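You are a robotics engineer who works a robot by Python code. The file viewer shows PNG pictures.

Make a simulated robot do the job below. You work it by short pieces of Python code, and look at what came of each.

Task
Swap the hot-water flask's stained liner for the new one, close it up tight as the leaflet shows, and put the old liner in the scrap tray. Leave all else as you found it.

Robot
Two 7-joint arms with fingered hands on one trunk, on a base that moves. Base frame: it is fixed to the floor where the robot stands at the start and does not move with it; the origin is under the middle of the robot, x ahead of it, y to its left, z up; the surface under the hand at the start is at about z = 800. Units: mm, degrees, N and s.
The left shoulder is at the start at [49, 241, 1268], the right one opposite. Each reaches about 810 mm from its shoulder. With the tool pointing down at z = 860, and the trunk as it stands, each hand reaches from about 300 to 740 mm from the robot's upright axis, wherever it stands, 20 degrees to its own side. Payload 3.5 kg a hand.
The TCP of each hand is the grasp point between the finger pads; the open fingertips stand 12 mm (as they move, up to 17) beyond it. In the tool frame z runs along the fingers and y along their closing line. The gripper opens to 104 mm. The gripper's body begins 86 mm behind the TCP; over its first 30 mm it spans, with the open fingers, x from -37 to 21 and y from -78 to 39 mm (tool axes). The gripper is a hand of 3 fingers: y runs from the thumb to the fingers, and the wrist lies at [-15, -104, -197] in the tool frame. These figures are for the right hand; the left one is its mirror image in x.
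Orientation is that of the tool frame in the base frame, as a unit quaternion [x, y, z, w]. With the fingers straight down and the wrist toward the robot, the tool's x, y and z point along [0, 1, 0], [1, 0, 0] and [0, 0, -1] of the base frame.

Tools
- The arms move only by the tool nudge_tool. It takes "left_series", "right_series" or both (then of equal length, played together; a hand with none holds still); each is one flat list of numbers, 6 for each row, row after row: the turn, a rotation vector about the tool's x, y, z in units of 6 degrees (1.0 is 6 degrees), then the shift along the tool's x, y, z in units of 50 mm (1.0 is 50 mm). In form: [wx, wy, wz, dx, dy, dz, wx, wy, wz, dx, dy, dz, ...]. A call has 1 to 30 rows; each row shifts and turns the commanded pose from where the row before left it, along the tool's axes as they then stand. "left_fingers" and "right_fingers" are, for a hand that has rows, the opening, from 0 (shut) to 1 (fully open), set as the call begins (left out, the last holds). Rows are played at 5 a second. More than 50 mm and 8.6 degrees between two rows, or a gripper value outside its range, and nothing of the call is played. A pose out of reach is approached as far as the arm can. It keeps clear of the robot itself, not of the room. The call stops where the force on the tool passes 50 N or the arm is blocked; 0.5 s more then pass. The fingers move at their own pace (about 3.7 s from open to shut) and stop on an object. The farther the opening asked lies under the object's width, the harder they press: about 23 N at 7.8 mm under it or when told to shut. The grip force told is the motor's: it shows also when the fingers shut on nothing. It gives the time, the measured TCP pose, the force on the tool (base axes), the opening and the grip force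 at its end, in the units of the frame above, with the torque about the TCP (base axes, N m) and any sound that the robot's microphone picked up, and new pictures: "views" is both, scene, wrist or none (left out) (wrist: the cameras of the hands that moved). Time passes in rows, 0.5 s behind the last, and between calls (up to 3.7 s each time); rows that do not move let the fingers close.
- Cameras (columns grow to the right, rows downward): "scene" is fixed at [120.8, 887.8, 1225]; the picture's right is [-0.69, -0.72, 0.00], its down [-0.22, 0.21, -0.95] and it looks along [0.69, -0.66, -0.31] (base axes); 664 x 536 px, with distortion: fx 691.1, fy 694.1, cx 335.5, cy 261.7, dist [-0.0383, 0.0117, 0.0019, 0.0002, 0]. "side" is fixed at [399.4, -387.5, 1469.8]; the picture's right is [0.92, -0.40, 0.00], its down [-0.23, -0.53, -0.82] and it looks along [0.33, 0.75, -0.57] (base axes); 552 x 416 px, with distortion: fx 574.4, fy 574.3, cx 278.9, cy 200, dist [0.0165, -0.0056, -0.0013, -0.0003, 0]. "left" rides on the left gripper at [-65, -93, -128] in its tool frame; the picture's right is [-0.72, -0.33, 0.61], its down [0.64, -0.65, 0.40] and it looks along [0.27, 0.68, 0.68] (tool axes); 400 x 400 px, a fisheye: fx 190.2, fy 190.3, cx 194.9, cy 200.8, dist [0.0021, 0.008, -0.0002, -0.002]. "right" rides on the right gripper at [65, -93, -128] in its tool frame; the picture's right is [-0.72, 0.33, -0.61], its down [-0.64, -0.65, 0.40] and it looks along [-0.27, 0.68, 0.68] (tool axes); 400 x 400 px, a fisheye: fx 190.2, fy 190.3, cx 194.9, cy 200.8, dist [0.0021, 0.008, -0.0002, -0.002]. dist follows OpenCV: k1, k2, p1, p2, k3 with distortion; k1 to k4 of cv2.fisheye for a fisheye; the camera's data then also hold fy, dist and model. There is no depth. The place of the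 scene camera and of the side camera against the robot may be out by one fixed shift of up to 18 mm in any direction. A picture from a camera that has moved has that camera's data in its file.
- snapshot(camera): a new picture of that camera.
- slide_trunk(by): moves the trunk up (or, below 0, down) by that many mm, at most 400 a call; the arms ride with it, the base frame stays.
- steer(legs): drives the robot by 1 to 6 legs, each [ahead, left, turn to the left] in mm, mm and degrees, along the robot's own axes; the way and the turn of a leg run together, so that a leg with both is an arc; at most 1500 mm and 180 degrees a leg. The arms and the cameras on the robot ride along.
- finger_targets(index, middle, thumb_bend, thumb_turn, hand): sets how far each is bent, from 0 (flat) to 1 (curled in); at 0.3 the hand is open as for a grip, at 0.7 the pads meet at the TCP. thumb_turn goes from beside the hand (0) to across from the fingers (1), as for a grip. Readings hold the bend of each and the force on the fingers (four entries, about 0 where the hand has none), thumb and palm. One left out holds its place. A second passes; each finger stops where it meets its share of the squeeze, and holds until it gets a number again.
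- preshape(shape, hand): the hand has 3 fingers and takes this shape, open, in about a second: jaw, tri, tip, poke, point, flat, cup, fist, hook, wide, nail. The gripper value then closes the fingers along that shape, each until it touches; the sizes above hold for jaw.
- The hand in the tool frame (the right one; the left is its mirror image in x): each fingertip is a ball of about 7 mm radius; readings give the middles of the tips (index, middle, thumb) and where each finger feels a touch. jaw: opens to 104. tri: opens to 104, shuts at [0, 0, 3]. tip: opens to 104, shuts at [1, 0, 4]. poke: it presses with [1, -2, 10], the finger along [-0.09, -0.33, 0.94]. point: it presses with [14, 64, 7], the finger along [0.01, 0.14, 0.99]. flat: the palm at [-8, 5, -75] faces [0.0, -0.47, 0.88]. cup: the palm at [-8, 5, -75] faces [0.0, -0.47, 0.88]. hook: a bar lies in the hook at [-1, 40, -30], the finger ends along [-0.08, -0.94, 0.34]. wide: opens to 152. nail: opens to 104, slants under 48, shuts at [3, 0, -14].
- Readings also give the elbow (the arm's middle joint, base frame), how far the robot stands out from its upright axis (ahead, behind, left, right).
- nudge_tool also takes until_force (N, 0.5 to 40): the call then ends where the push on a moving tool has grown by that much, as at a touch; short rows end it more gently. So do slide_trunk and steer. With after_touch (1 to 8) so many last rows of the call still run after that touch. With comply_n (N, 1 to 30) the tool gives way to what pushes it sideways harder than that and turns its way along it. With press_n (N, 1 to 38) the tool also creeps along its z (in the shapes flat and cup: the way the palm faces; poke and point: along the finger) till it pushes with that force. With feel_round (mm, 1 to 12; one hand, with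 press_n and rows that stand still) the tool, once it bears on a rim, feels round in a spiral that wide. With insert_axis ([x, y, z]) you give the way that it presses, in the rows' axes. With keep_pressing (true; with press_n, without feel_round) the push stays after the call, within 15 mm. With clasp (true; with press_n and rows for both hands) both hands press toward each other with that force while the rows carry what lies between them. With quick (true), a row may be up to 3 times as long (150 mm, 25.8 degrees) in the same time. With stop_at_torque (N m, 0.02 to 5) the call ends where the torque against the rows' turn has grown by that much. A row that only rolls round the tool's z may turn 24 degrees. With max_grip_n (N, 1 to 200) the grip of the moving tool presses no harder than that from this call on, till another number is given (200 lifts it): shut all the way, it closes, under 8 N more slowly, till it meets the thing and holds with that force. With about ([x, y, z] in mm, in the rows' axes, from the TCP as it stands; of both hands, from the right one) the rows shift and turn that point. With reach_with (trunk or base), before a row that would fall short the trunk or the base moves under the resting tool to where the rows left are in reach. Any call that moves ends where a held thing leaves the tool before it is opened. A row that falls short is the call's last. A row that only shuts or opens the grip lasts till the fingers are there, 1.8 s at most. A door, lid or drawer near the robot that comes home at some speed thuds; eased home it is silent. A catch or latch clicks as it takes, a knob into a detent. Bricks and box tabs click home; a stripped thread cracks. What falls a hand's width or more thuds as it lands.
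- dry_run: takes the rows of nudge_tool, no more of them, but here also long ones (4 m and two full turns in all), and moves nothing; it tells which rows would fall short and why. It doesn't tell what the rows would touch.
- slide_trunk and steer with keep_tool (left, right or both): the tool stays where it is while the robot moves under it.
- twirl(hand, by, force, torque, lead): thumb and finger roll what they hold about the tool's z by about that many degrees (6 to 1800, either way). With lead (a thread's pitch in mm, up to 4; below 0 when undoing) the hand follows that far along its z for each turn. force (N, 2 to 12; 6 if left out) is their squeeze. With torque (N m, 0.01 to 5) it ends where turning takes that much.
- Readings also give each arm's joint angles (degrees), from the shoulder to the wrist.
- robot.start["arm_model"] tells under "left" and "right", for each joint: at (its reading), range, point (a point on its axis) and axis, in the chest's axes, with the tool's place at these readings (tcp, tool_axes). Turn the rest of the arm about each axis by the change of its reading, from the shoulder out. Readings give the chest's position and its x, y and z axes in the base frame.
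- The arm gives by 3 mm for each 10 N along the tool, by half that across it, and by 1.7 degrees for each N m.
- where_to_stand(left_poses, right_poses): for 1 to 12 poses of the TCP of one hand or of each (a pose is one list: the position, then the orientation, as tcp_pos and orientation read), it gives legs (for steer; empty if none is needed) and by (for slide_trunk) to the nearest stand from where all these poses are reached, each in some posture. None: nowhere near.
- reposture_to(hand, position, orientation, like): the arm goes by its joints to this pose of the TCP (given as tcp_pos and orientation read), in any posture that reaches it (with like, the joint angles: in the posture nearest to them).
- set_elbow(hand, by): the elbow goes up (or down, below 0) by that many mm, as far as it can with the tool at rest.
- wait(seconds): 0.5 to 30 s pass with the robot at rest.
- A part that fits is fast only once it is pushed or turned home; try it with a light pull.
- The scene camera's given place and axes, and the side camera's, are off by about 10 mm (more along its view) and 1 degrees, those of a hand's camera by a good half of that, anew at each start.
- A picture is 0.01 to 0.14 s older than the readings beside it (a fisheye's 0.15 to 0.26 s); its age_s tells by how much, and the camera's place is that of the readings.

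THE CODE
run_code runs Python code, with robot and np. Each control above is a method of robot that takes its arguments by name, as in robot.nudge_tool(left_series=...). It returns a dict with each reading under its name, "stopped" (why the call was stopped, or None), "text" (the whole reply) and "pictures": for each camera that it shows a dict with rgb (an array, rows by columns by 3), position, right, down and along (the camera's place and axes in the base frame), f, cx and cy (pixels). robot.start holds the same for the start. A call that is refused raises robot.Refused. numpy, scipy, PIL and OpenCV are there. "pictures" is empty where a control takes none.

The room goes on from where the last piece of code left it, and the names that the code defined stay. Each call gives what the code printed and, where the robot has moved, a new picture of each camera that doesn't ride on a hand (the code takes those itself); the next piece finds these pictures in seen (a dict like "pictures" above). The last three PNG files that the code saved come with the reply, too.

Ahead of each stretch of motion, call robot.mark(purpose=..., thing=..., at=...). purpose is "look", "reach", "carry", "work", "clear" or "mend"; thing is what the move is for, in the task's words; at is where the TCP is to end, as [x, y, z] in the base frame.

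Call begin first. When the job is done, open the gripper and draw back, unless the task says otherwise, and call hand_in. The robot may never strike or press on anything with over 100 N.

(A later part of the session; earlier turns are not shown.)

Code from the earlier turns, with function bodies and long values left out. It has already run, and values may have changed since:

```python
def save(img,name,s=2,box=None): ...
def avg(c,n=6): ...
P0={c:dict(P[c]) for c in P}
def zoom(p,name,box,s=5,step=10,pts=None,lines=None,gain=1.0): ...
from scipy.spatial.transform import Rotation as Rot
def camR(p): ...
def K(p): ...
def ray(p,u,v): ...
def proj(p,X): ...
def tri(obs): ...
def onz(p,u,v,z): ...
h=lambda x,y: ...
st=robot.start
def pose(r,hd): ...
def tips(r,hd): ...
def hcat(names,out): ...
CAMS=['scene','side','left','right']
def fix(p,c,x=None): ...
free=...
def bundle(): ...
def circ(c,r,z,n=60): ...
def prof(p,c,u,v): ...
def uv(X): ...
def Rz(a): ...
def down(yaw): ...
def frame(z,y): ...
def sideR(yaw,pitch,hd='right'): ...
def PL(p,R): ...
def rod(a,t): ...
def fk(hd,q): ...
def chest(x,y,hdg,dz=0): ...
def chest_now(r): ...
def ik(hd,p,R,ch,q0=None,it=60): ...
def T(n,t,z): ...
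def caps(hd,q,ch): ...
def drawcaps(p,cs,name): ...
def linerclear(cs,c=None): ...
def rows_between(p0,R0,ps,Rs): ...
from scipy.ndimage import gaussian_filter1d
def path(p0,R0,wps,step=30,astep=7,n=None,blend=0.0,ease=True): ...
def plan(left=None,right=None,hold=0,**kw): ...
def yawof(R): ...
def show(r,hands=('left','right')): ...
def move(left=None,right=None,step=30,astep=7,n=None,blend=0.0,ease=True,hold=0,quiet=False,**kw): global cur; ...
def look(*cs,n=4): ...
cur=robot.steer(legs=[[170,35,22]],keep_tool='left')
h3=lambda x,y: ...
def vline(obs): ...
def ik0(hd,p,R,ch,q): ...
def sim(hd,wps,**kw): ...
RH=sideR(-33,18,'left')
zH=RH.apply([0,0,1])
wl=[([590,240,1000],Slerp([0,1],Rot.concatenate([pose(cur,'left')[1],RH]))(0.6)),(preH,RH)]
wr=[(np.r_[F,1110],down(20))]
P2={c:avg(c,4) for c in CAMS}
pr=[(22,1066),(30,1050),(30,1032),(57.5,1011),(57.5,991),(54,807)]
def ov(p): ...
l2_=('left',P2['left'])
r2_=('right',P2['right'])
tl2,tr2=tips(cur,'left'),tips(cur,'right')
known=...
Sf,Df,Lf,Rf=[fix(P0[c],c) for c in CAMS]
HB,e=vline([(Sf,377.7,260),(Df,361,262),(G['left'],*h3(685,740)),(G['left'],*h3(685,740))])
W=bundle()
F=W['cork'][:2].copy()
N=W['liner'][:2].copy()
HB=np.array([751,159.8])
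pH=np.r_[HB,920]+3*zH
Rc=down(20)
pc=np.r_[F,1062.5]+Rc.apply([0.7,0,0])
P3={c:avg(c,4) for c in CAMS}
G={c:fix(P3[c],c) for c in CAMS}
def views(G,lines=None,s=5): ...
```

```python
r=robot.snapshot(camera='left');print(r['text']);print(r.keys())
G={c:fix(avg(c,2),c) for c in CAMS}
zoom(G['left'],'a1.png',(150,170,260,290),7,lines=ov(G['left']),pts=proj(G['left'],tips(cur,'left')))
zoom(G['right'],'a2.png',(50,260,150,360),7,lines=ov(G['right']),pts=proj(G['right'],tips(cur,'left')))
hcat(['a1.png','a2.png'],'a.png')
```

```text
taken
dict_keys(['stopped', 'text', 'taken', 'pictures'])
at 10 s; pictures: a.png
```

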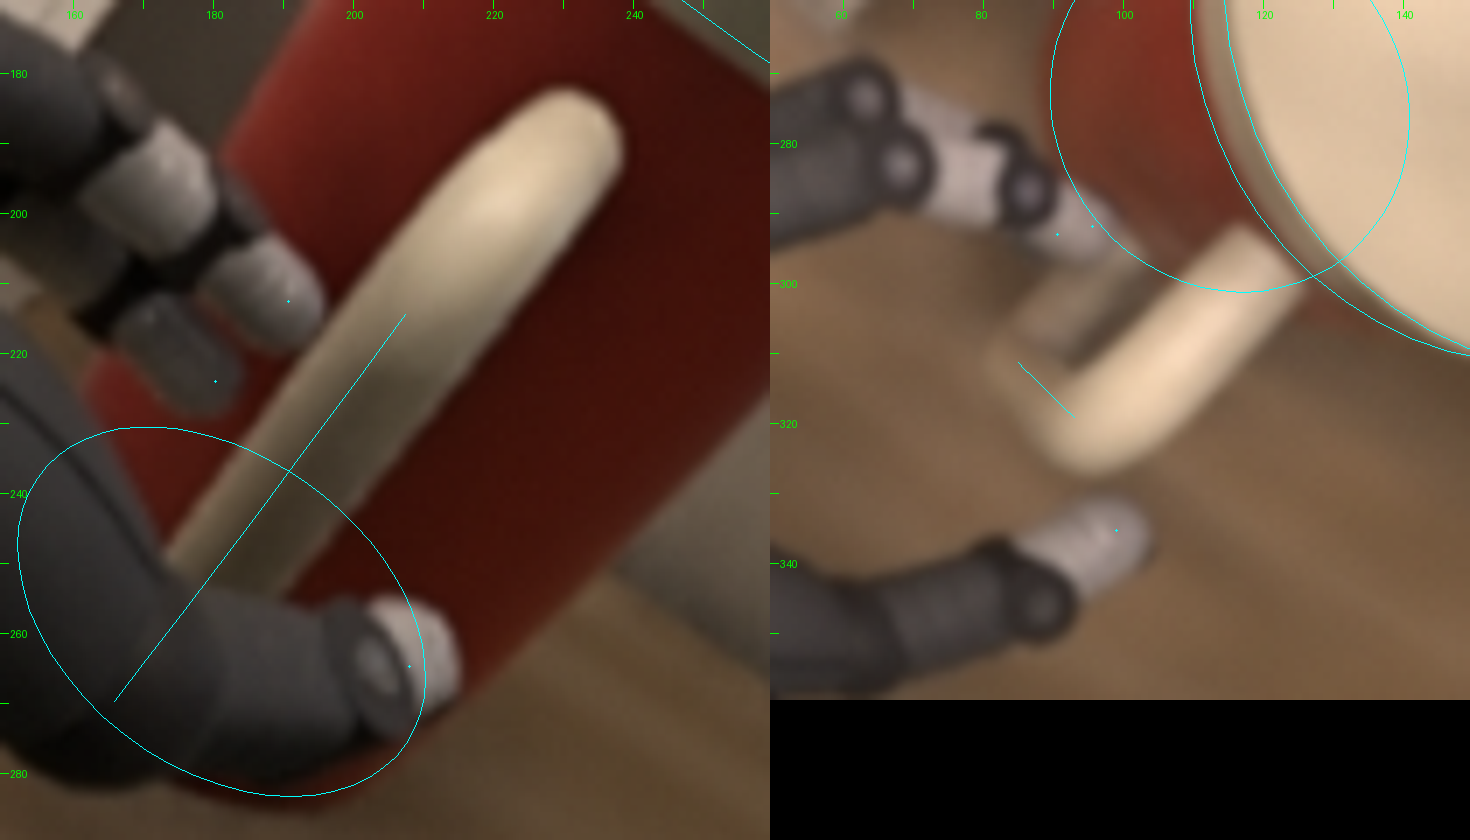

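```python
MOUNT={}
for hd in('left','right'):
    p,R=pose(st,hd);MOUNT[hd]=(R.inv().apply(P0[hd]['position']-p),R.inv()*Rot.from_matrix(camR(P0[hd])))
def sync(v=False):
    global cur
    cur=dict(cur)
    for hd in('left','right'):
        c=robot.snapshot(camera=hd)['pictures'][hd]
        R=Rot.from_matrix(camR(c))*MOUNT[hd][1].inv();p=c['position']-R.apply(MOUNT[hd][0])
        if v: print('settled',hd,p,p-pose(cur,hd)[0],R.apply([0,0,1]).round(3).tolist())
        cur[hd+'_tcp_pos']=p;cur[hd+'_orientation']=R.as_quat()
sync(True)
HB=np.array([750.6,158.2]);pH=np.r_[HB,920]+3.5*zH
robot.mark(purpose='reach',thing='flask handle and cork',at=[float(x) for x in pc])
move([(pH,None)],[(pc,None)],n=2,hold=7,left_fingers=0,right_fingers=0)
print(cur['text'])
G={c:fix(avg(c,4),c) for c in CAMS};views(G,ov)
```

```text
settled left [757.31 159.93 917.99] [ 0.11  1.93 -1.11] [0.8, -0.516, -0.307]
settled right [ 847.9   173.3  1062.26] [ 0.2   0.2  -0.04] [0.003, -0.003, -1.0]
t 12.2 stopped: None {'left_mean force': [1.48, 0.15, 0.01], 'left_touch': [[-12.0, 9.4, -15.3], [11.8, 5.5, -3.5], [-0.6, -4.2, -7.6]], 'right_mean force': [-0.77, 0.15, 0.3], 'right_touch': [[4.9, 19.7, 3.6], [-9.5, 19.7, 3.1], [1.1, -23.4, 3.7]], "left joints allow a turn about the tool's z of": [10.0, -140.0], "right joints allow a turn about the tool's z of": [50.0, -50.0]}
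  left [754.  155.9 920.6] z [0.798, -0.518, -0.308] yaw 57.1 F [ 4.3 -0.1 -0.6] T [-0.12  0.02 -0.01] w 6.6 g 22.9 [10.5  4.3  0.   0.  14.7  0. ]
     q [ 42.5  -6.9 -70.   56.7 -46.6 -41.4 168.6] el [ 311.7  320.9 1041.8] tips [[-10.2, 3.0, 1.6], [10.2, 6.3, 1.8], [-0.9, -4.1, 0.6]]
  right [ 846.9  172.3 1061.9] z [0.005, -0.003, -1.0] yaw 20.2 F [-3.3 -0.3  1. ] T [-0.06  0.1  -0.04] w 35.0 g 23.1 [13.7  7.2  0.   0.1 23.5  0. ]
     q [ 78.9  18.7 -59.4  62.   41.1 -74.6  38.4] el [ 586.5  -98.6 1202.1] tips [[6.5, 24.3, 3.7], [-10.2, 23.7, 3.3], [1.1, -28.2, 3.0]]
t: 12.2
left_tcp_pos: [754.0, 155.9, 920.6]
left_orientation: [0.228, 0.776, -0.168, 0.564]
left_ft_force: [4.3, -0.1, -0.6]
left_mean force: [1.48, 0.15, 0.01]
left_torque: [-0.12, 0.02, -0.01]
left_grip_width: 6.6
left_finger_force: 22.9
left_shape: jaw
left_bend: [0.72, 0.71, 0.68, 1.0]
left_finger forces: [10.5, 4.3, 0.0, 0.0, 14.7, 0.0]
left_fingertips: [[-10.2, 3.0, 1.6], [10.2, 6.3, 1.8], [-0.9, -4.1, 0.6]]
left_touch: [[-12.0, 9.4, -15.3], [11.8, 5.5, -3.5], [-0.6, -4.2, -7.6]]
left_joint angles: [42.5, -6.9, -70.0, 56.7, -46.6, -41.4, 168.6]
left_elbow: [311.7, 320.9, 1041.8]
right_tcp_pos: [846.9, 172.3, 1061.9]
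right_orientation: [0.572, 0.82, 0.0, 0.003]
right_ft_force: [-3.3, -0.3, 1.0]
right_mean force: [-0.77, 0.15, 0.3]
right_torque: [-0.06, 0.1, -0.04]
right_grip_width: 35.0
right_finger_force: 23.1
right_shape: jaw
right_bend: [0.57, 0.57, 0.55, 1.0]
right_finger forces: [13.7, 7.2, 0.0, 0.1, 23.5, 0.0]
right_fingertips: [[6.5, 24.3, 3.7], [-10.2, 23.7, 3.3], [1.1, -28.2, 3.0]]
right_touch: [[4.9, 19.7, 3.6], [-9.5, 19.7, 3.1], [1.1, -23.4, 3.7]]
right_joint angles: [78.9, 18.7, -59.4, 62.0, 41.1, -74.6, 38.4]
right_elbow: [586.5, -98.6, 1202.1]
left joints allow a turn about the tool's z of: [10.0, -140.0]
right joints allow a turn about the tool's z of: [50.0, -50.0]
trunk travel left (down, up): [-364.0, 390.0]
robot x, y, heading: [158.9, 62.4, 22.4]
stands out: [740.0, 240.0, 299.0, 392.0]
chest position: [185.3, 76.8, 1270.0]
chest axes: [[0.9211, 0.3805, -0.0822], [-0.3818, 0.9242, 0.0], [0.076, 0.0314, 0.9966]]
at 12 s; pictures: scene, side, a.png, b.png
```

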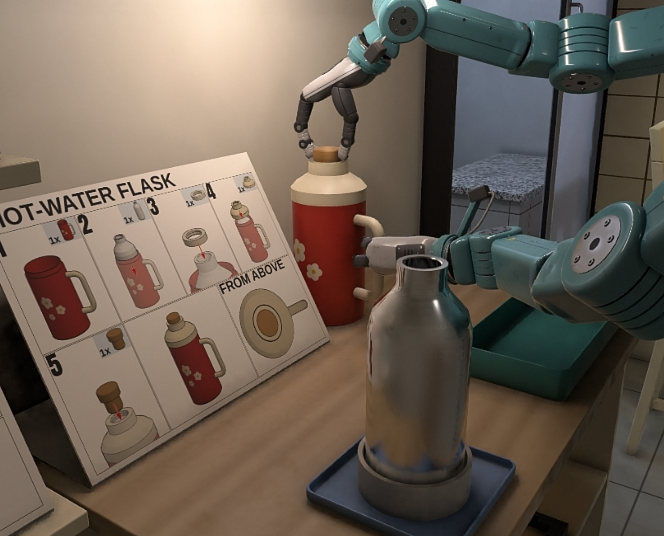

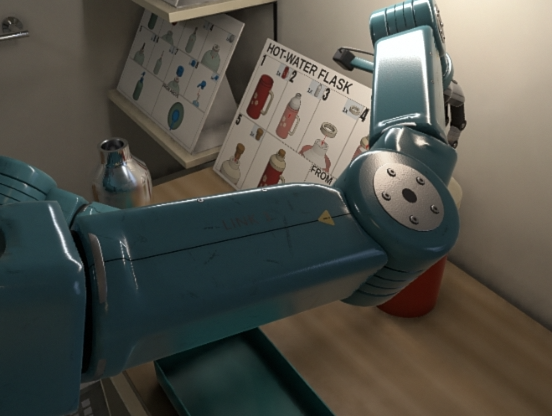

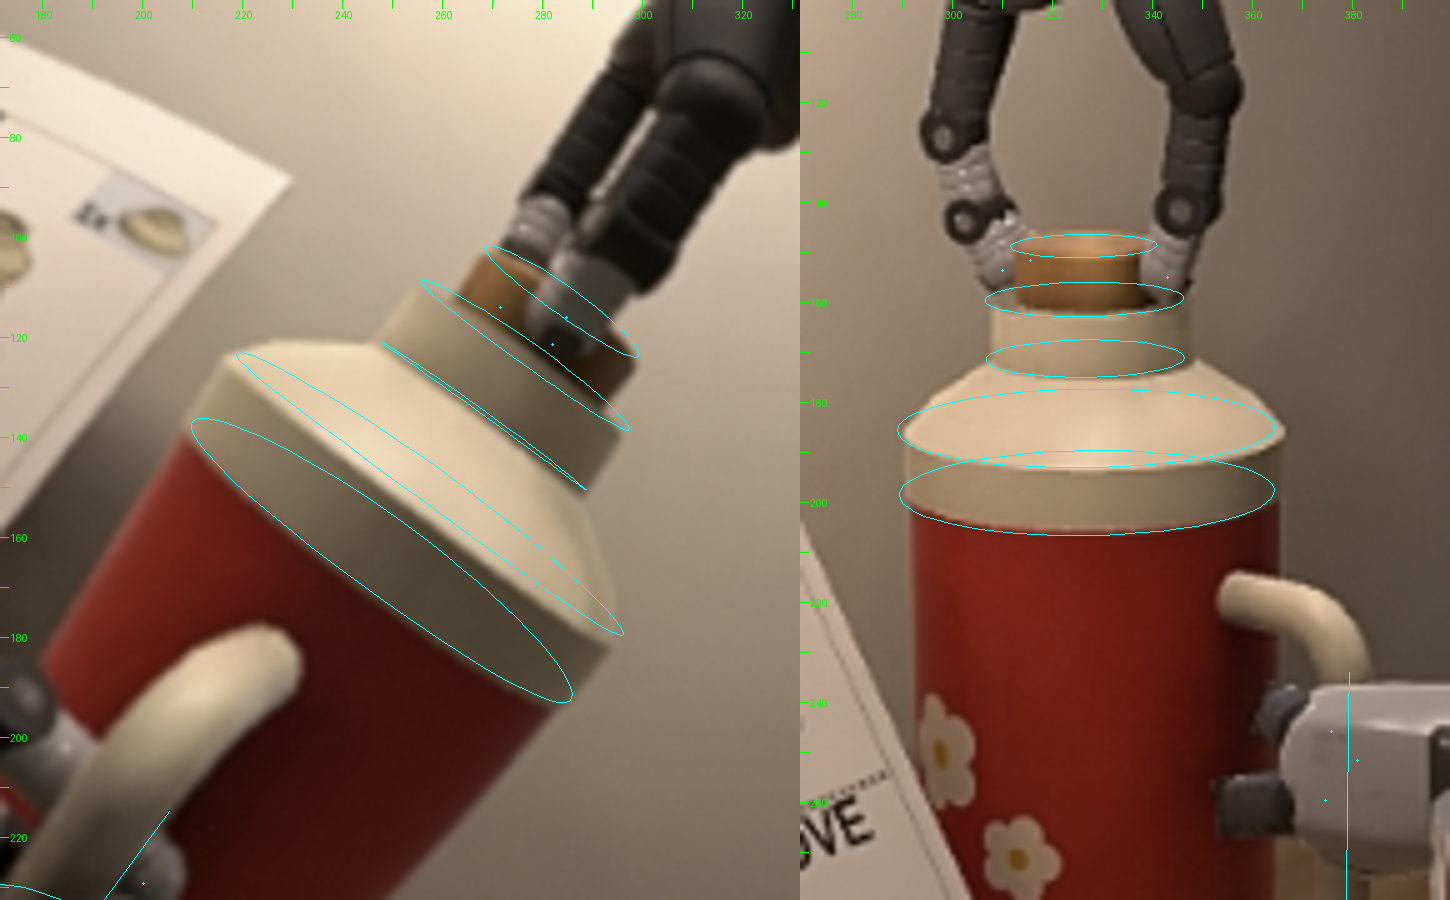

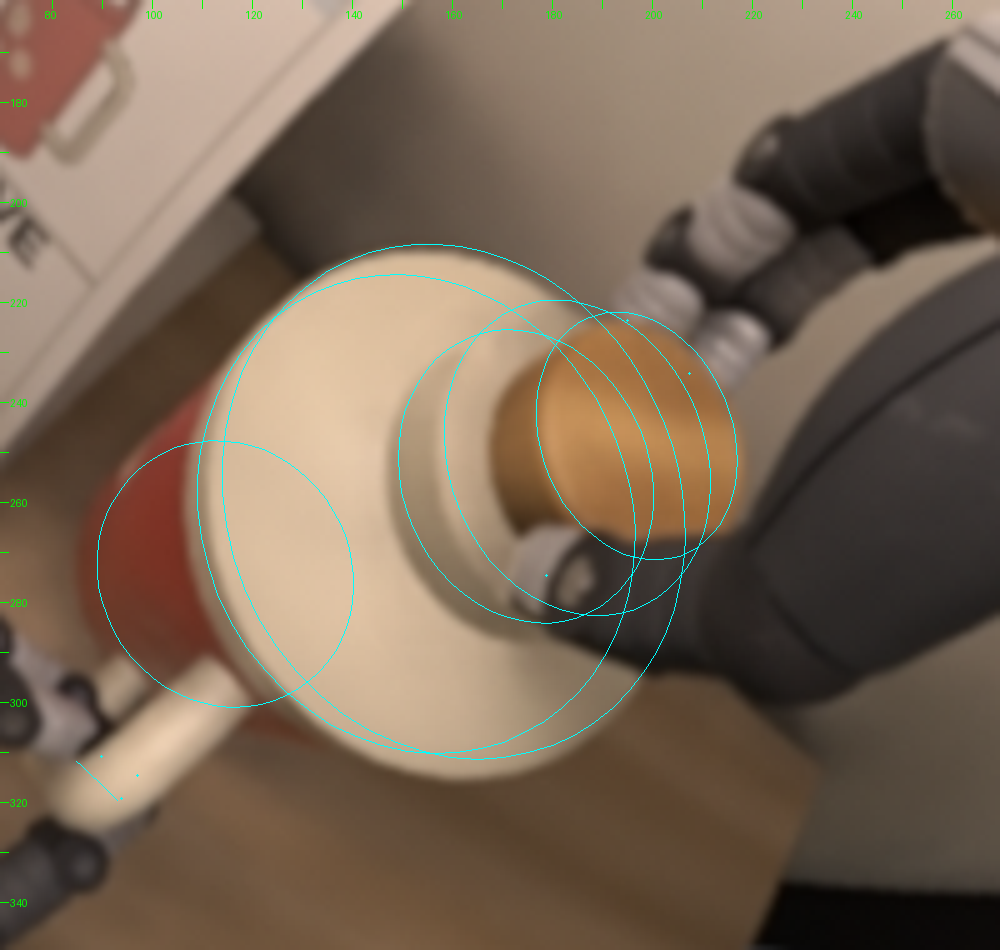

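```python
sync(True);corkgrip=cur
robot.mark(purpose='work',thing='cork',at=[846,172,1110])
p,R=pose(cur,'right')
move(right=[(p+[-1,0,6],None)],n=4,ease=False,until_force=25,quiet=True);show(cur);print(cur['text'][-400:])
G={c:fix(avg(c,4),c) for c in CAMS};views(G,ov)
zoom(G['left'],'c.png',(110,150,270,310),6,pts=proj(G['left'],tips(cur,'left')))
```

```text
settled left [755.26 156.71 920.31] [ 1.26  0.81 -0.29] [0.799, -0.517, -0.308]
settled right [ 847.13  172.08 1062.78] [ 0.23 -0.22  0.88] [0.008, -0.003, -1.0]
t 13.6 stopped: None {'left_touch': [[-6.3, 11.1, -14.6], [9.0, 4.4, -2.1], [2.0, -1.4, -5.8]], 'right_touch': [[5.2, 20.5, 4.1], [-9.0, 20.0, 3.5], [0.0, -24.4, 3.2]], "right joints allow a turn about the tool's z of": [50.0, -50.0]}
  left [754.1 154.3 920.8] z [0.798, -0.519, -0.308] yaw 57.0 F [5.8 0.1 1.2] T [-0.09  0.06 -0.1 ] w 2.5 g 23.4 [12.   4.9  0.   0.  18.   0.1]
     q [ 42.6  -6.8 -70.   56.9 -46.6 -41.5 168.5] el [ 311.7  320.9 1041.8] tips [[-4.8, 4.6, 2.9], [10.2, 4.1, 1.5], [1.4, -2.5, 0.6]]
  right [ 847.6  173.2 1067.1] z [0.005, -0.003, -1.0] yaw 20.2 F [-3.7 -0.1 -1.5] T [ 0.03  0.12 -0.02] w 34.0 g 22.8 [13.3  7.1  0.   0.  24.   0. ]
     q [ 79.5  18.6 -59.1  62.1  41.4 -75.4  38.2] el [ 589.7  -96.8 1204.8] tips [[6.5, 24.3, 3.7], [-10.2, 23.7, 3.3], [0.5, -28.3, 3.0]]
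: [79.5, 18.6, -59.1, 62.1, 41.4, -75.4, 38.2]
right_elbow: [589.7, -96.8, 1204.8]
right joints allow a turn about the tool's z of: [50.0, -50.0]
trunk travel left (down, up): [-364.0, 390.0]
robot x, y, heading: [158.9, 62.4, 22.4]
stands out: [739.0, 240.0, 299.0, 391.0]
chest position: [185.1, 76.8, 1270.1]
chest axes: [[0.9211, 0.3806, -0.082], [-0.3818, 0.9242, 0.0], [0.0758, 0.0313, 0.9966]]
at 14 s; pictures: scene, side, a.png, b.png, c.png
```

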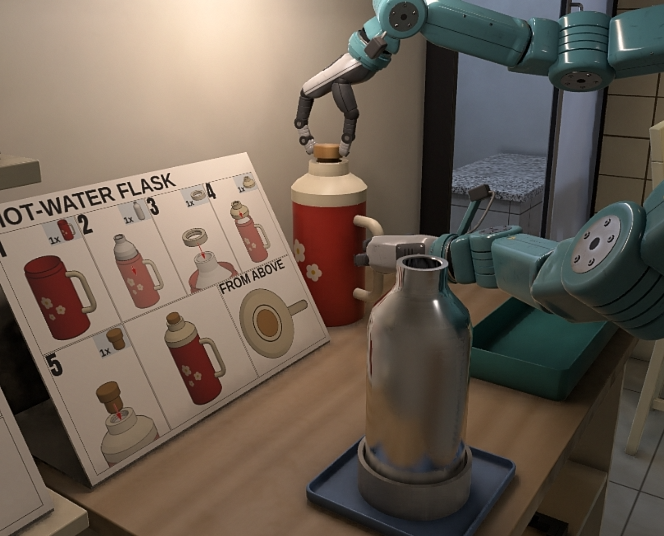

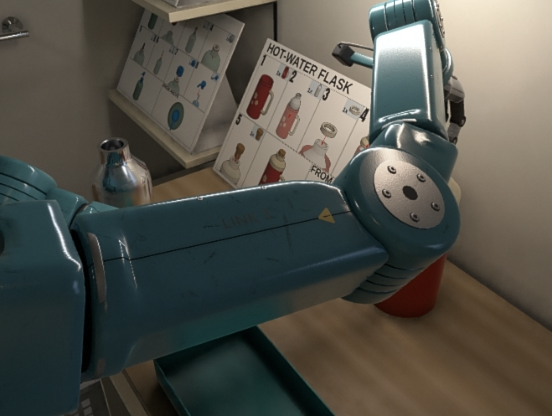

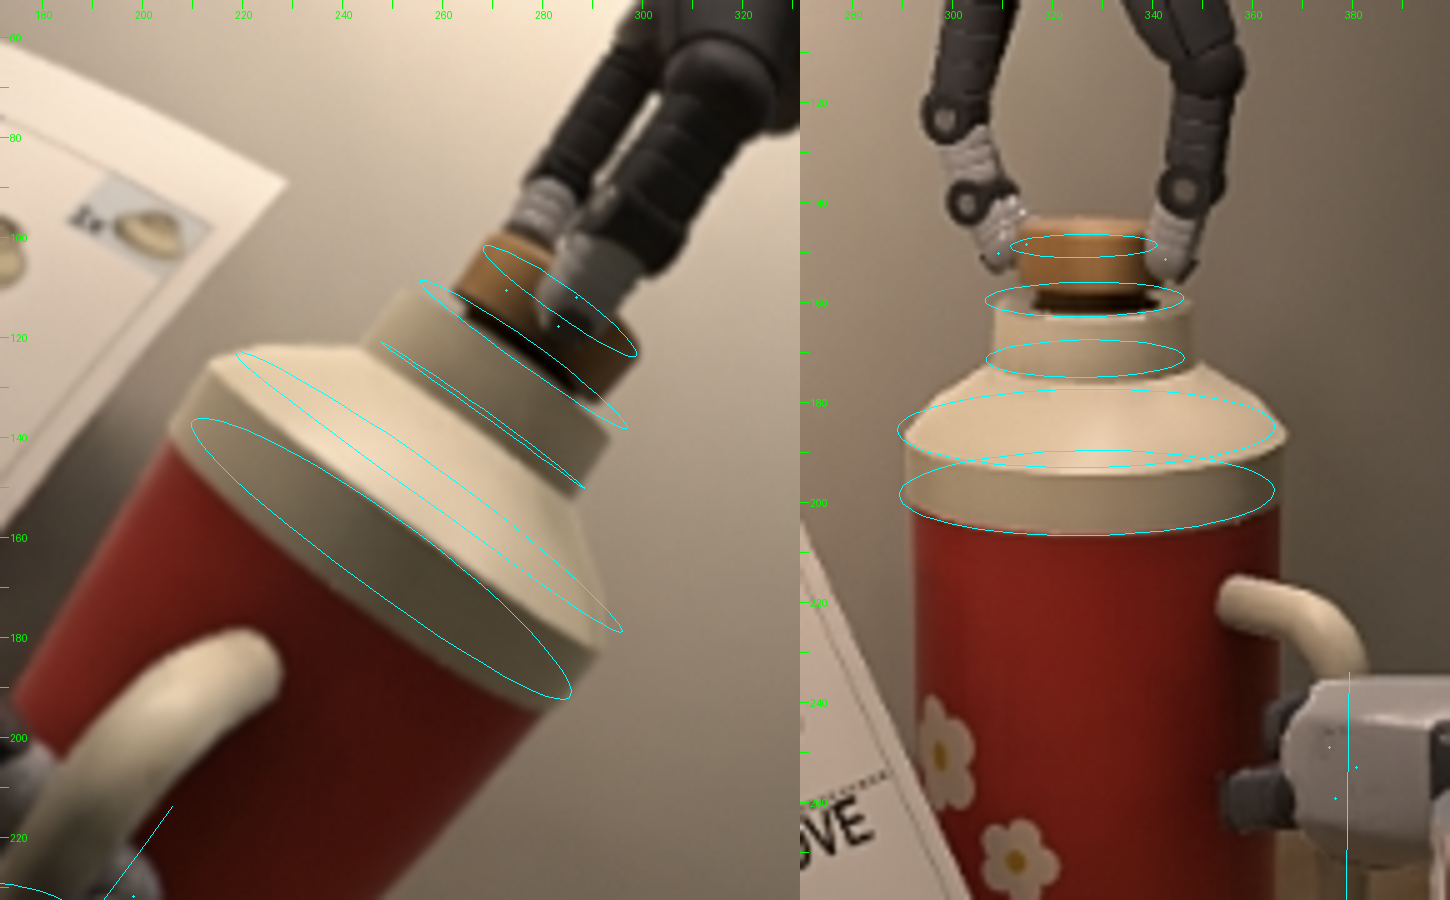

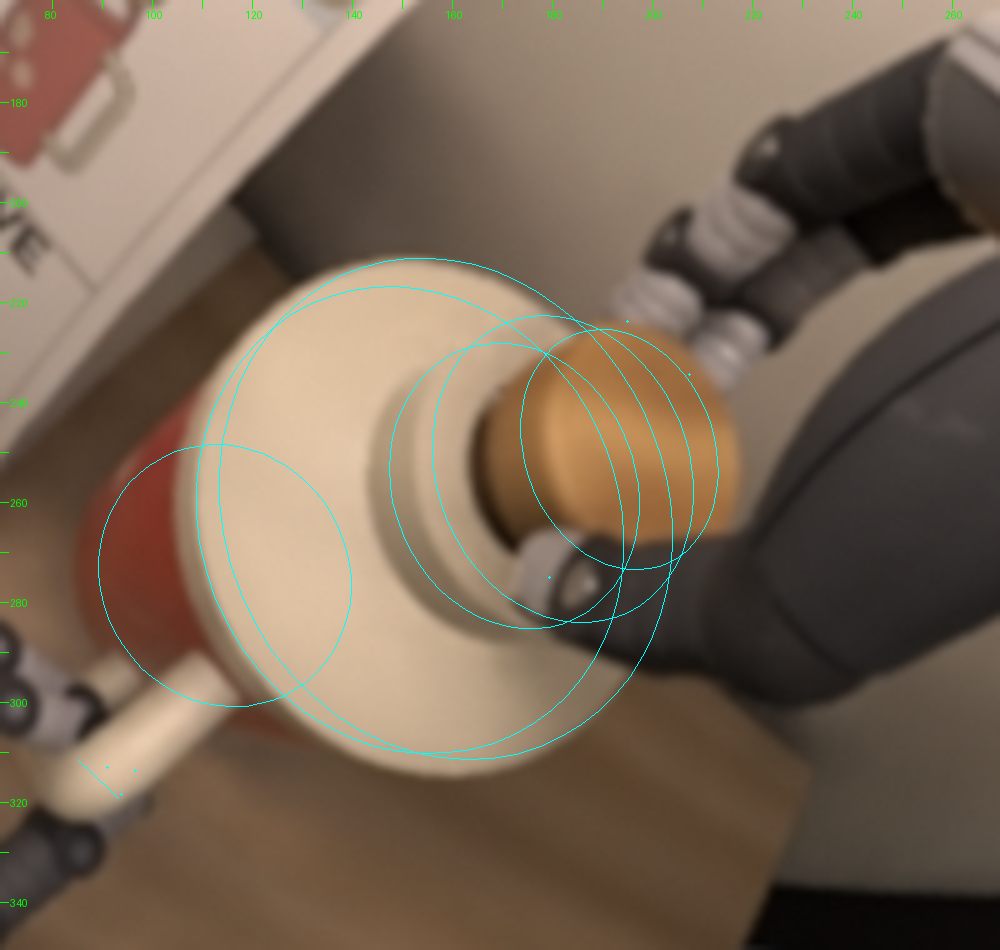

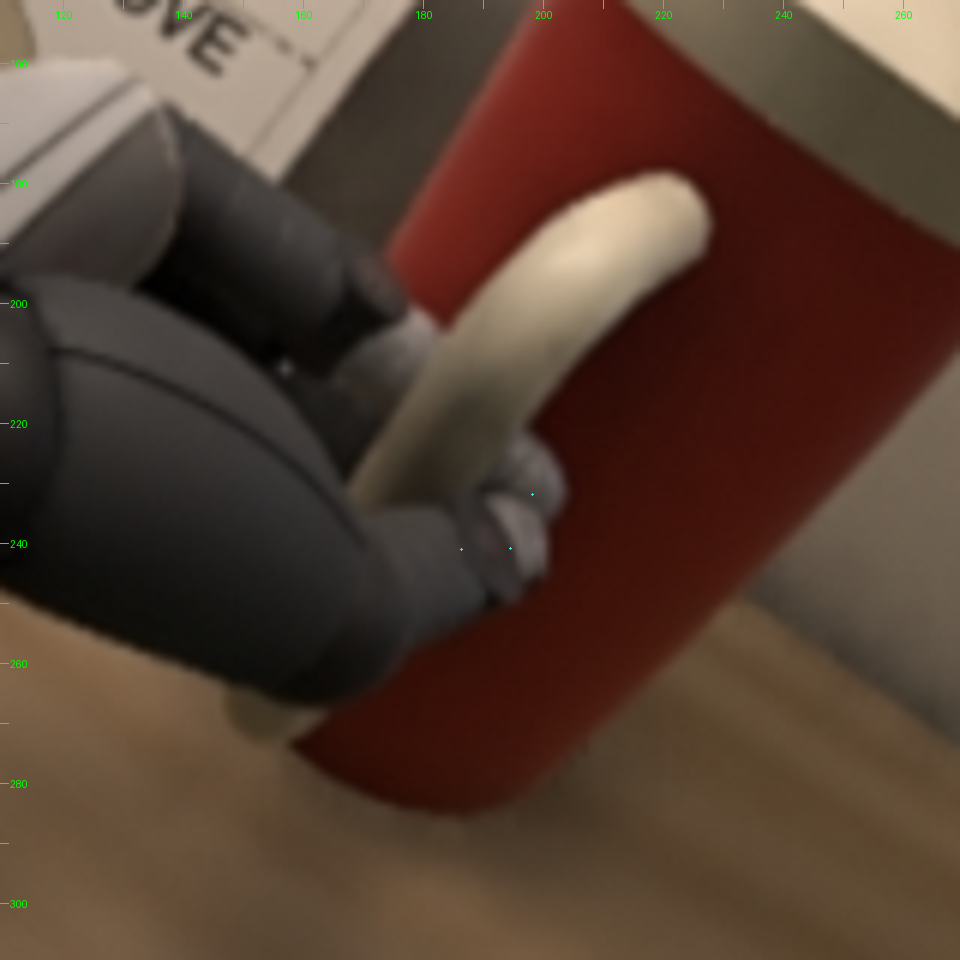

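```python
sync();p,R=pose(cur,'right')
move(right=[(p+[-2,0,8],None),(np.array([844.5,172,1112]),Rc)],step=12,quiet=True);show(cur)
sync(True)
G={c:fix(avg(c,4),c) for c in CAMS};views(G,ov)
```

```text
t 15.1 stopped: None {'left_touch': [[-6.5, 11.1, -16.3], None, [1.0, -1.5, -6.4]], 'right_touch': [[5.8, 19.6, 3.7], [-9.6, 20.4, 4.4], [0.0, -23.5, 2.9]], "right joints allow a turn about the tool's z of": [50.0, -50.0]}
  left [752.7 155.4 920.7] z [0.8, -0.516, -0.306] yaw 57.1 F [ 1.  -0.9  1.9] T [-0.1   0.04  0.03] w 2.3 g 22.5 [10.5  0.   0.1  0.1 19.8  0.1]
     q [ 42.4  -6.7 -70.   57.2 -46.5 -41.7 168.4] el [ 308.4  320.9 1037.6] tips [[-4.8, 4.6, 2.9], [10.3, 4.4, 1.4], [0.4, -1.6, 0.0]]
  right [ 844.1  170.8 1111.4] z [0.007, -0.005, -1.0] yaw 19.6 F [-1.6 -0.8 -0.6] T [-0.03  0.    0.  ] w 34.0 g 23.2 [14.7  8.1  0.   0.1 22.4  0.1]
     q [ 83.3  18.4 -57.4  62.4  42.6 -80.1  37.3] el [ 591.9  -90.9 1223.2] tips [[6.5, 24.3, 3.7], [-10.2, 23.7, 3.3], [0.5, -28.3, 3.0]]
settled left [753.4  155.76 920.84] [0.7  0.36 0.14] [0.799, -0.518, -0.307]
settled right [ 845.17  170.32 1112.41] [ 1.07 -0.48  1.01] [0.007, -0.002, -1.0]
at 15 s; pictures: scene, side, a.png, b.png
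```

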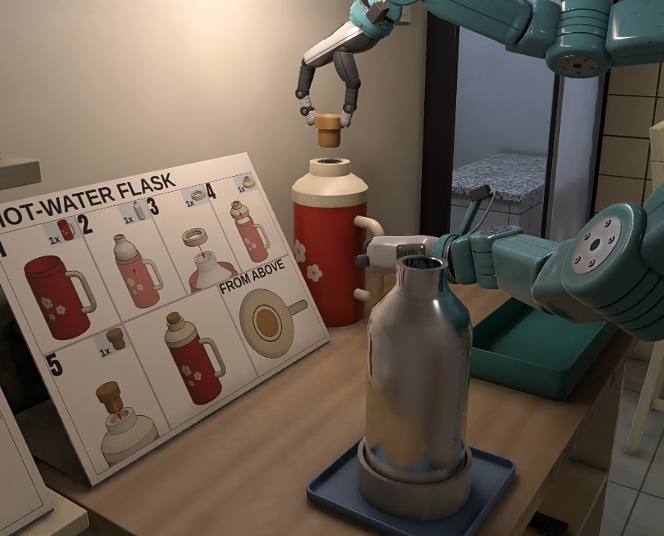

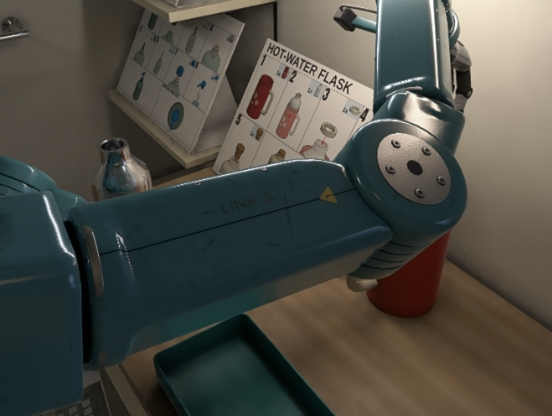

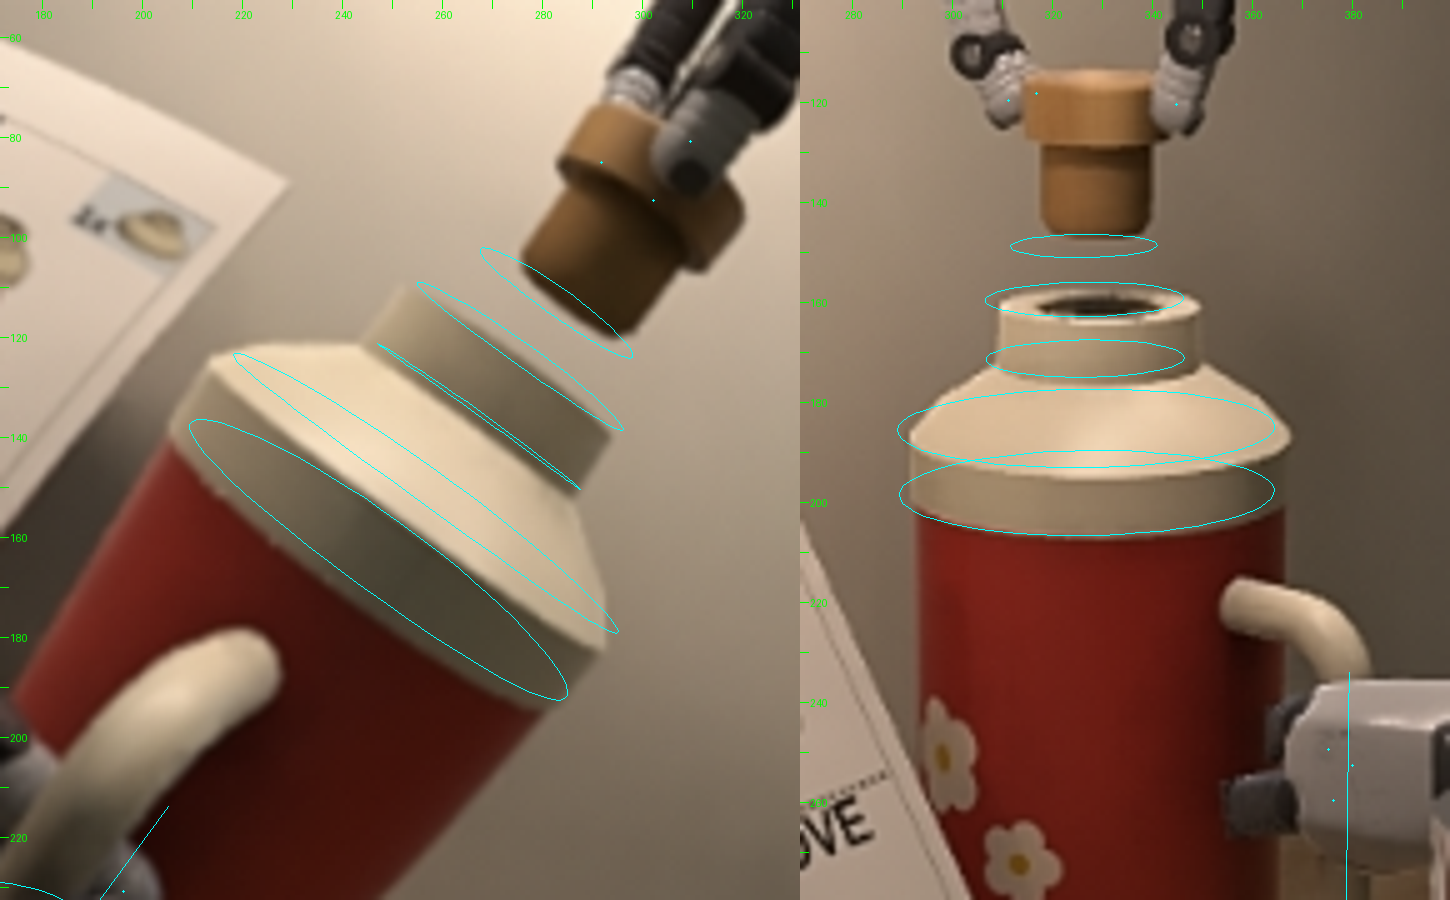

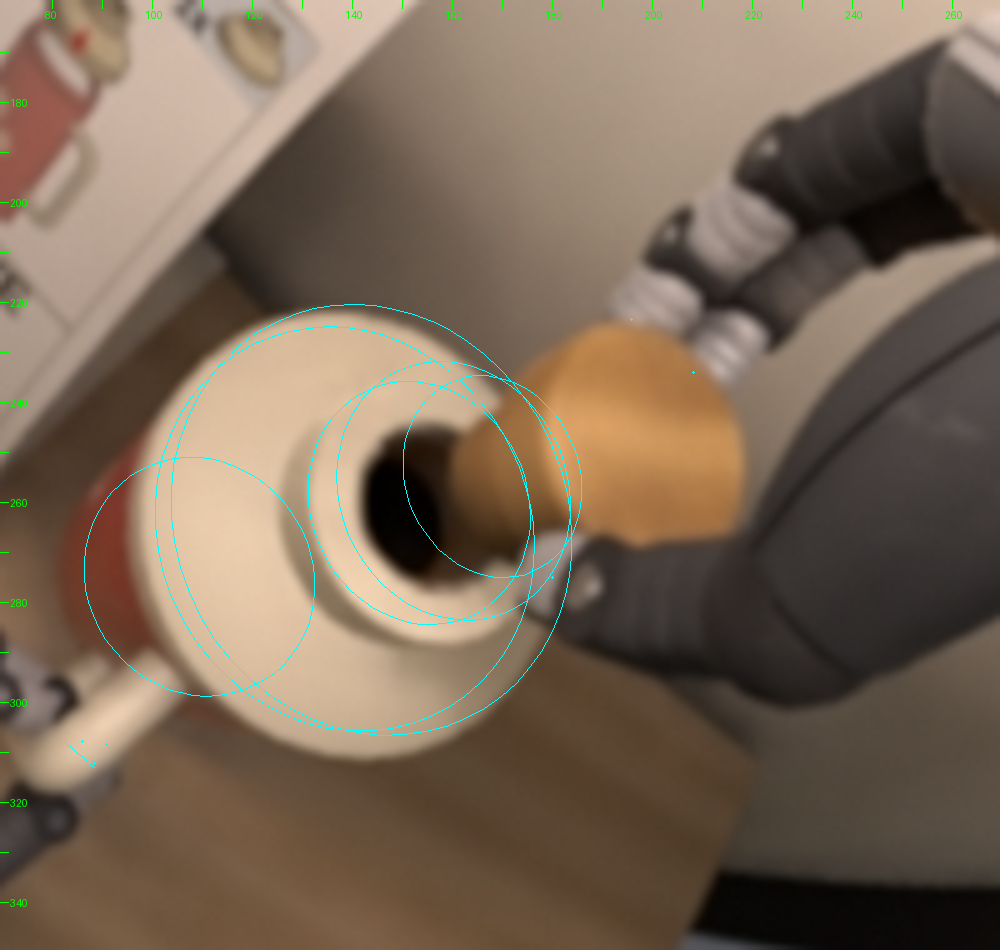

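```python
Gcork=G;corkout=cur
Rp=down(11.5);CK=T(690,-272,0)
robot.mark(purpose='carry',thing='cork',at=[float(CK[0]),float(CK[1]),842])
wr=[(T(800,-120,1095),None),(CK+[0,0,930],Rp),(CK+[0,0,856],Rp)]
sim('right',wr)
move(right=wr,step=36,blend=1)
sync(True)
move(right=[(CK+[0,0,834],Rp)],step=2.5,ease=False,until_force=2.5)
print(cur['text'][:200])
g,=look('right');zoom(g,'b.png',(0,100,300,400),3)
```

```text
right [ 841.  155. 1110.] [ 82.  22. -57.  68.  43. -81.  38.] 0.0 [ 593. -112. 1220.] 368
right [ 824.   99. 1103.] [ 77.  33. -55.  82.  45. -84.  40.] 0.0 [ 589. -172. 1203.] 389
right [ 808.   43. 1095.] [ 72.  43. -52.  94.  48. -84.  41.] 0.0 [ 575. -228. 1194.] 416
right [ 790.    3. 1057.] [ 64.  52. -51. 102.  48. -80.  44.] 0.0 [ 552. -273. 1180.] 418
right [ 772.  -37. 1019.] [ 56.  60. -51. 108.  46. -74.  48.] 0.0 [ 525. -313. 1175.] 425
right [754. -77. 980.] [ 47.  67. -51. 112.  44. -67.  53.] 0.0 [ 496. -347. 1181.] 439
right [ 736. -117.  941.] [ 39.  74. -52. 114.  40. -57.  58.] 0.0 [ 471. -373. 1193.] 459
right [ 730. -129.  888.] [ 34.  73. -55. 109.  33. -50.  62.] 0.0 [ 466. -371. 1178.] 461
right [ 730. -129.  856.] [ 31.  69. -56. 105.  29. -47.  64.] 0.0 [ 466. -364. 1161.] 461
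t 18.6 stopped: None {'left_touch': [[-3.1, 11.1, -15.6], None, None], 'right_touch': [[4.8, 19.7, 3.9], [-8.5, 20.0, 3.8], [0.3, -23.0, 2.9]], "right joints allow a turn about the tool's z of": [150.0, -20.0]}
  right [ 730.4 -130.7  855.8] z [-0.003, 0.003, -1.0] yaw 11.8 F [-1.2 -0.4  0.4] T [ 0.    0.02 -0.01] w 34.0 g 22.9 [14.6  7.8  0.   0.  22.1  0. ]
     q [ 31.6  69.6 -56.2 104.5  29.1 -46.6  63.4] el [ 465.4 -365.4 1162.4] tips [[6.5, 24.3, 3.7], [-10.2, 23.7, 3.3], [0.5, -28.3, 3.0]]
settled left [753.56 155.69 921.38] [-0.04  0.99 -0.62] [0.799, -0.517, -0.308]
settled right [ 730.86 -130.39  856.81] [0.46 0.31 1.01] [-0.002, 0.002, -1.0]
t 20.6 stopped: stopped in row 7 (right hand): the force on the tool changed by as much as was asked; the commanded pose now lies on the row's line, as far along as the tool got {'left_touch': [[-2.8, 11.4, -16.1], None, None], 'right_touch': [[6.1, 19.9, 4.1], [-8.7, 19.6, 2.5], [0.0, -23.0, 3.0]], "right joints allow a turn about the tool's z of": [160.0, -20.0], 'stopped in row 7 (right hand)': "the force on the tool changed by as much as was asked; the commanded pose now lies on the row's line, as far along as the tool got"}
  right [ 729.7 -129.1  843.3] z [0.001, 0.002, -1.0] yaw 11.4 F [0.8 0.1 0.7] T [-0.03  0.    0.03] w 34.1 g 22.3 [14.4  8.2  0.   0.  22.4  0.1]
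     q [ 30.4  68.  -56.3 102.9  26.9 -46.   64.3] el [ 465.9 -361.6 1152.3] tips [[6.5, 24.3, 3.7], [-10.2, 23.7, 3.3], [0.5, -28.3, 3.0]]
t: 20.6
left_tcp_pos: [753.7, 154.8, 922.2]
left_orientation: [0.229, 0.776, -0.166, 0.564]
left_ft_force: [2.1, -0.5, 2.2]
left_torque: [-0.01, 0.02, -0.08]
left_grip_width: 2.3
left_finger_force: 22
at 21 s; pictures: scene, side, b.png
```

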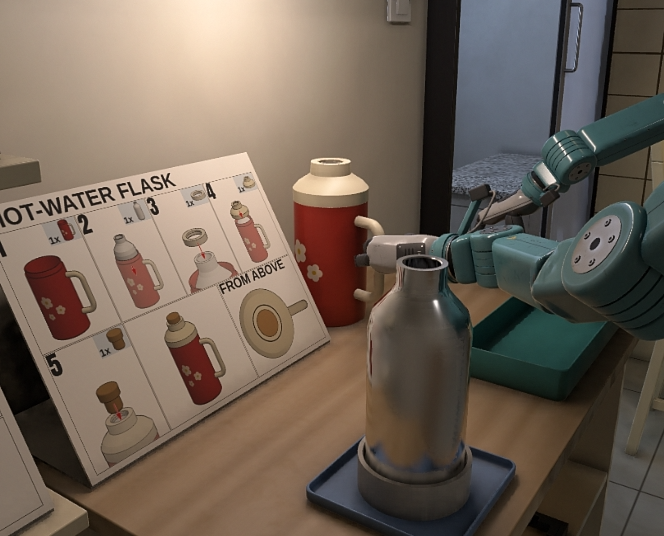

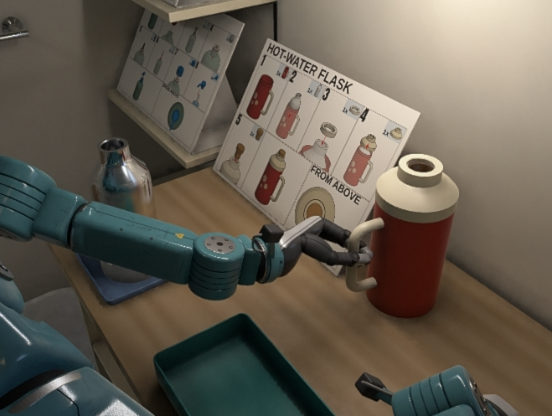

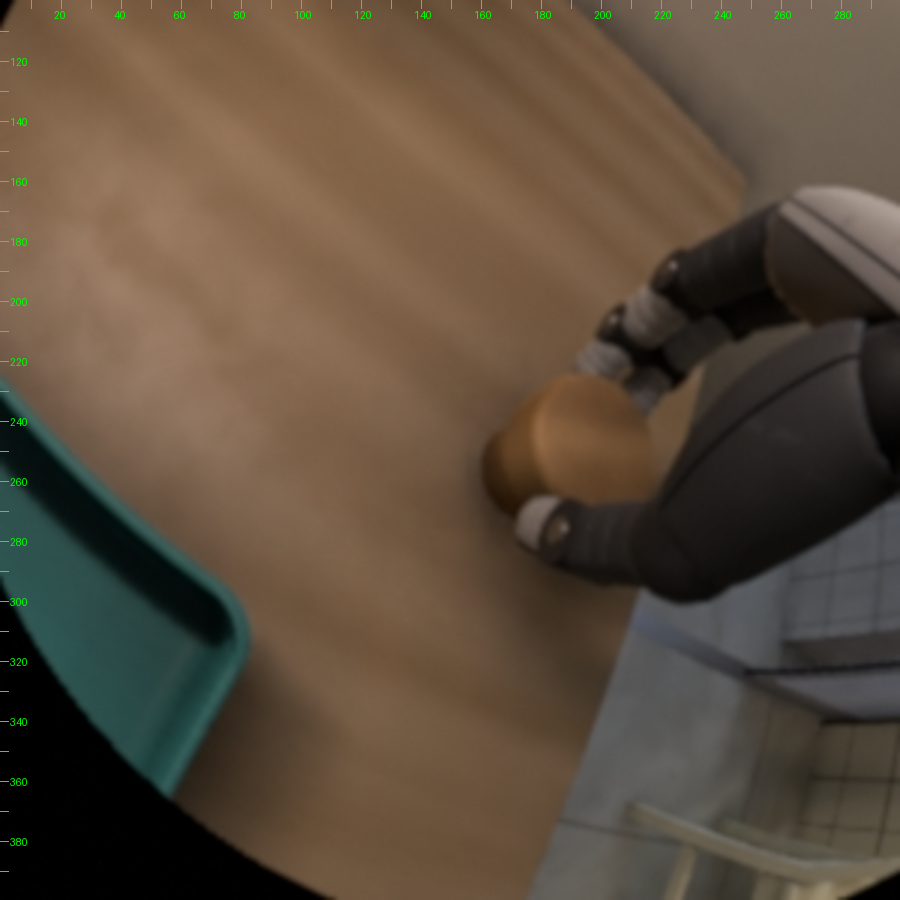

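```python
from scipy.ndimage import map_coordinates
def edges(p,c,r,z,dz=3,win=6):
    o=p['position'];d=np.r_[np.array(c)-o[:2],0];D_=np.linalg.norm(d);d/=D_;m=np.array([-d[1],d[0],0]);out=[]
    a=np.arcsin(r/D_)
    for sg in(1,-1):
        nn=sg*m*np.cos(a)-d*np.sin(a);s=np.arange(-win,win+.01,.25);acc=0
        for zz in np.linspace(z-dz,z+dz,7):
            X=np.r_[c,zz]+np.outer(r+s,nn);u=proj(p,X)
            acc=acc+np.array([map_coordinates(p['rgb'][...,k].astype(float),[u[:,1],u[:,0]],order=1) for k in range(3)])
        g=np.linalg.norm(gaussian_filter1d(acc,3,axis=1,order=1,mode='nearest'),axis=0);w=np.clip(g-.6*g.max(),0,None)
        i=g.argmax();w[np.abs(s-s[i])>2.5]=0;out.append((w@s)/w.sum())
    return m[:2],(out[0]-out[1])/2,r+(out[0]+out[1])/2
def axis_fit(ps,c,r,z,v=True,**kw):
    c=np.array(c,float)
    for it in range(2):
        E=[edges(p,c,r,z,**kw) for p in ps];A=np.array([e[0] for e in E]);b=np.array([e[1] for e in E])
        dx=np.linalg.lstsq(A,b,rcond=None)[0];c=c+dx
    if v: print('axis z',z,c,'res',A@dx-b,'r',np.array([e[2] for e in E]))
    return c
sync(True);corkpark=pose(cur,'right')
ps=look('scene','side','left')
for r,z in((30,1041),(57.5,1001),(56,980)): axis_fit(ps,[841,172],r,z)
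print('start');ps0=[fix(P0['scene'],'scene'),fix(P0['side'],'side'),fix(P3['left'],'left')]
for r,z in((30,1041),(57.5,1001),(56,980)): axis_fit(ps0,[848,171],r,z)
print('cork in hand');c=axis_fit([Gcork['scene'],Gcork['left']],[844,170],16.7,1084)
p,R=pose(corkout,'right');print(R.inv().apply(np.r_[c,1084]-p))
```

```text
settled left [753.26 155.88 920.79] [-0.44  1.08 -1.41] [0.799, -0.516, -0.309]
settled right [ 729.62 -127.67  843.05] [-0.08  1.43 -0.25] [0.0, 0.001, -1.0]
axis z 1041 [839.62 171.77] res [-0.8  -1.01  1.24] r [29.76 26.81 28.98]
axis z 1001 [839.72 172.27] res [-0.04 -0.05  0.06] r [57.47 56.09 58.24]
axis z 980 [839.33 171.75] res [-0.47 -0.59  0.72] r [56.37 56.81 55.51]
start
axis z 1041 [847.53 170.29] res [-1.38 -1.65  2.09] r [30.52 32.72 28.25]
axis z 1001 [850.73 170.97] res [-0.22 -0.27  0.34] r [57.11 56.33 57.82]
axis z 980 [849.48 170.35] res [-0.54 -0.65  0.82] r [56.31 56.9  55.4 ]
cork in hand
axis z 1084 [846.17 167.64] res [0. 0.] r [16.78 16.21]
[-2.74 -0.14 28.42]
at 21 s; pictures: none, as the robot has not moved
```

```python
F=np.array([839.7,172.0])
robot.mark(purpose='clear',thing='cork',at=[730,-128,900])
p,R=pose(cur,'right')
move(right=[(p,None)],n=1,right_fingers=0.58,quiet=True);print(cur['right_grip_width'],cur['t'])
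g,=look('right');zoom(g,'c.png',(100,150,300,350),4);Gcorkpark=g
def neck(yaw,z,c=None): R=down(yaw); return (np.r_[F if c is None else c,z]+R.apply([0.8,0,0]),R)
wr=[(p+[0,0,70],None),(T(800,-110,1075),down(-10)),neck(-33,1095),neck(-33,1068)]
print(robot.dry_run(**plan(right=wr,step=36,blend=.8))['text'])
print(robot.dry_run(**plan(right=[neck(-33,1095),neck(-33,1044),neck(90,1044)],step=150,astep=7,ease=False))['text'])
```

```text
59.8 22.1
every row is in reach
right fingertips at the last pose, as now bent (base frame): [[875.0, 159.0, 1063.0], [866.0, 145.0, 1063.0], [808.0, 196.0, 1064.0]]
right hand would fall short: row 25 (row 25: the arm is stretched; short by 2.0 mm and 7.0 degrees; the last pose is in reach with the trunk moved by -50.0 mm; with reach_with the robot looks for a place from which the rows are in reach)
right fingertips at the last pose, as now bent (base frame): [[833.0, 210.0, 1039.0], [850.0, 210.0, 1039.0], [839.0, 134.0, 1040.0]]
at 22 s; pictures: scene, side, c.png
```

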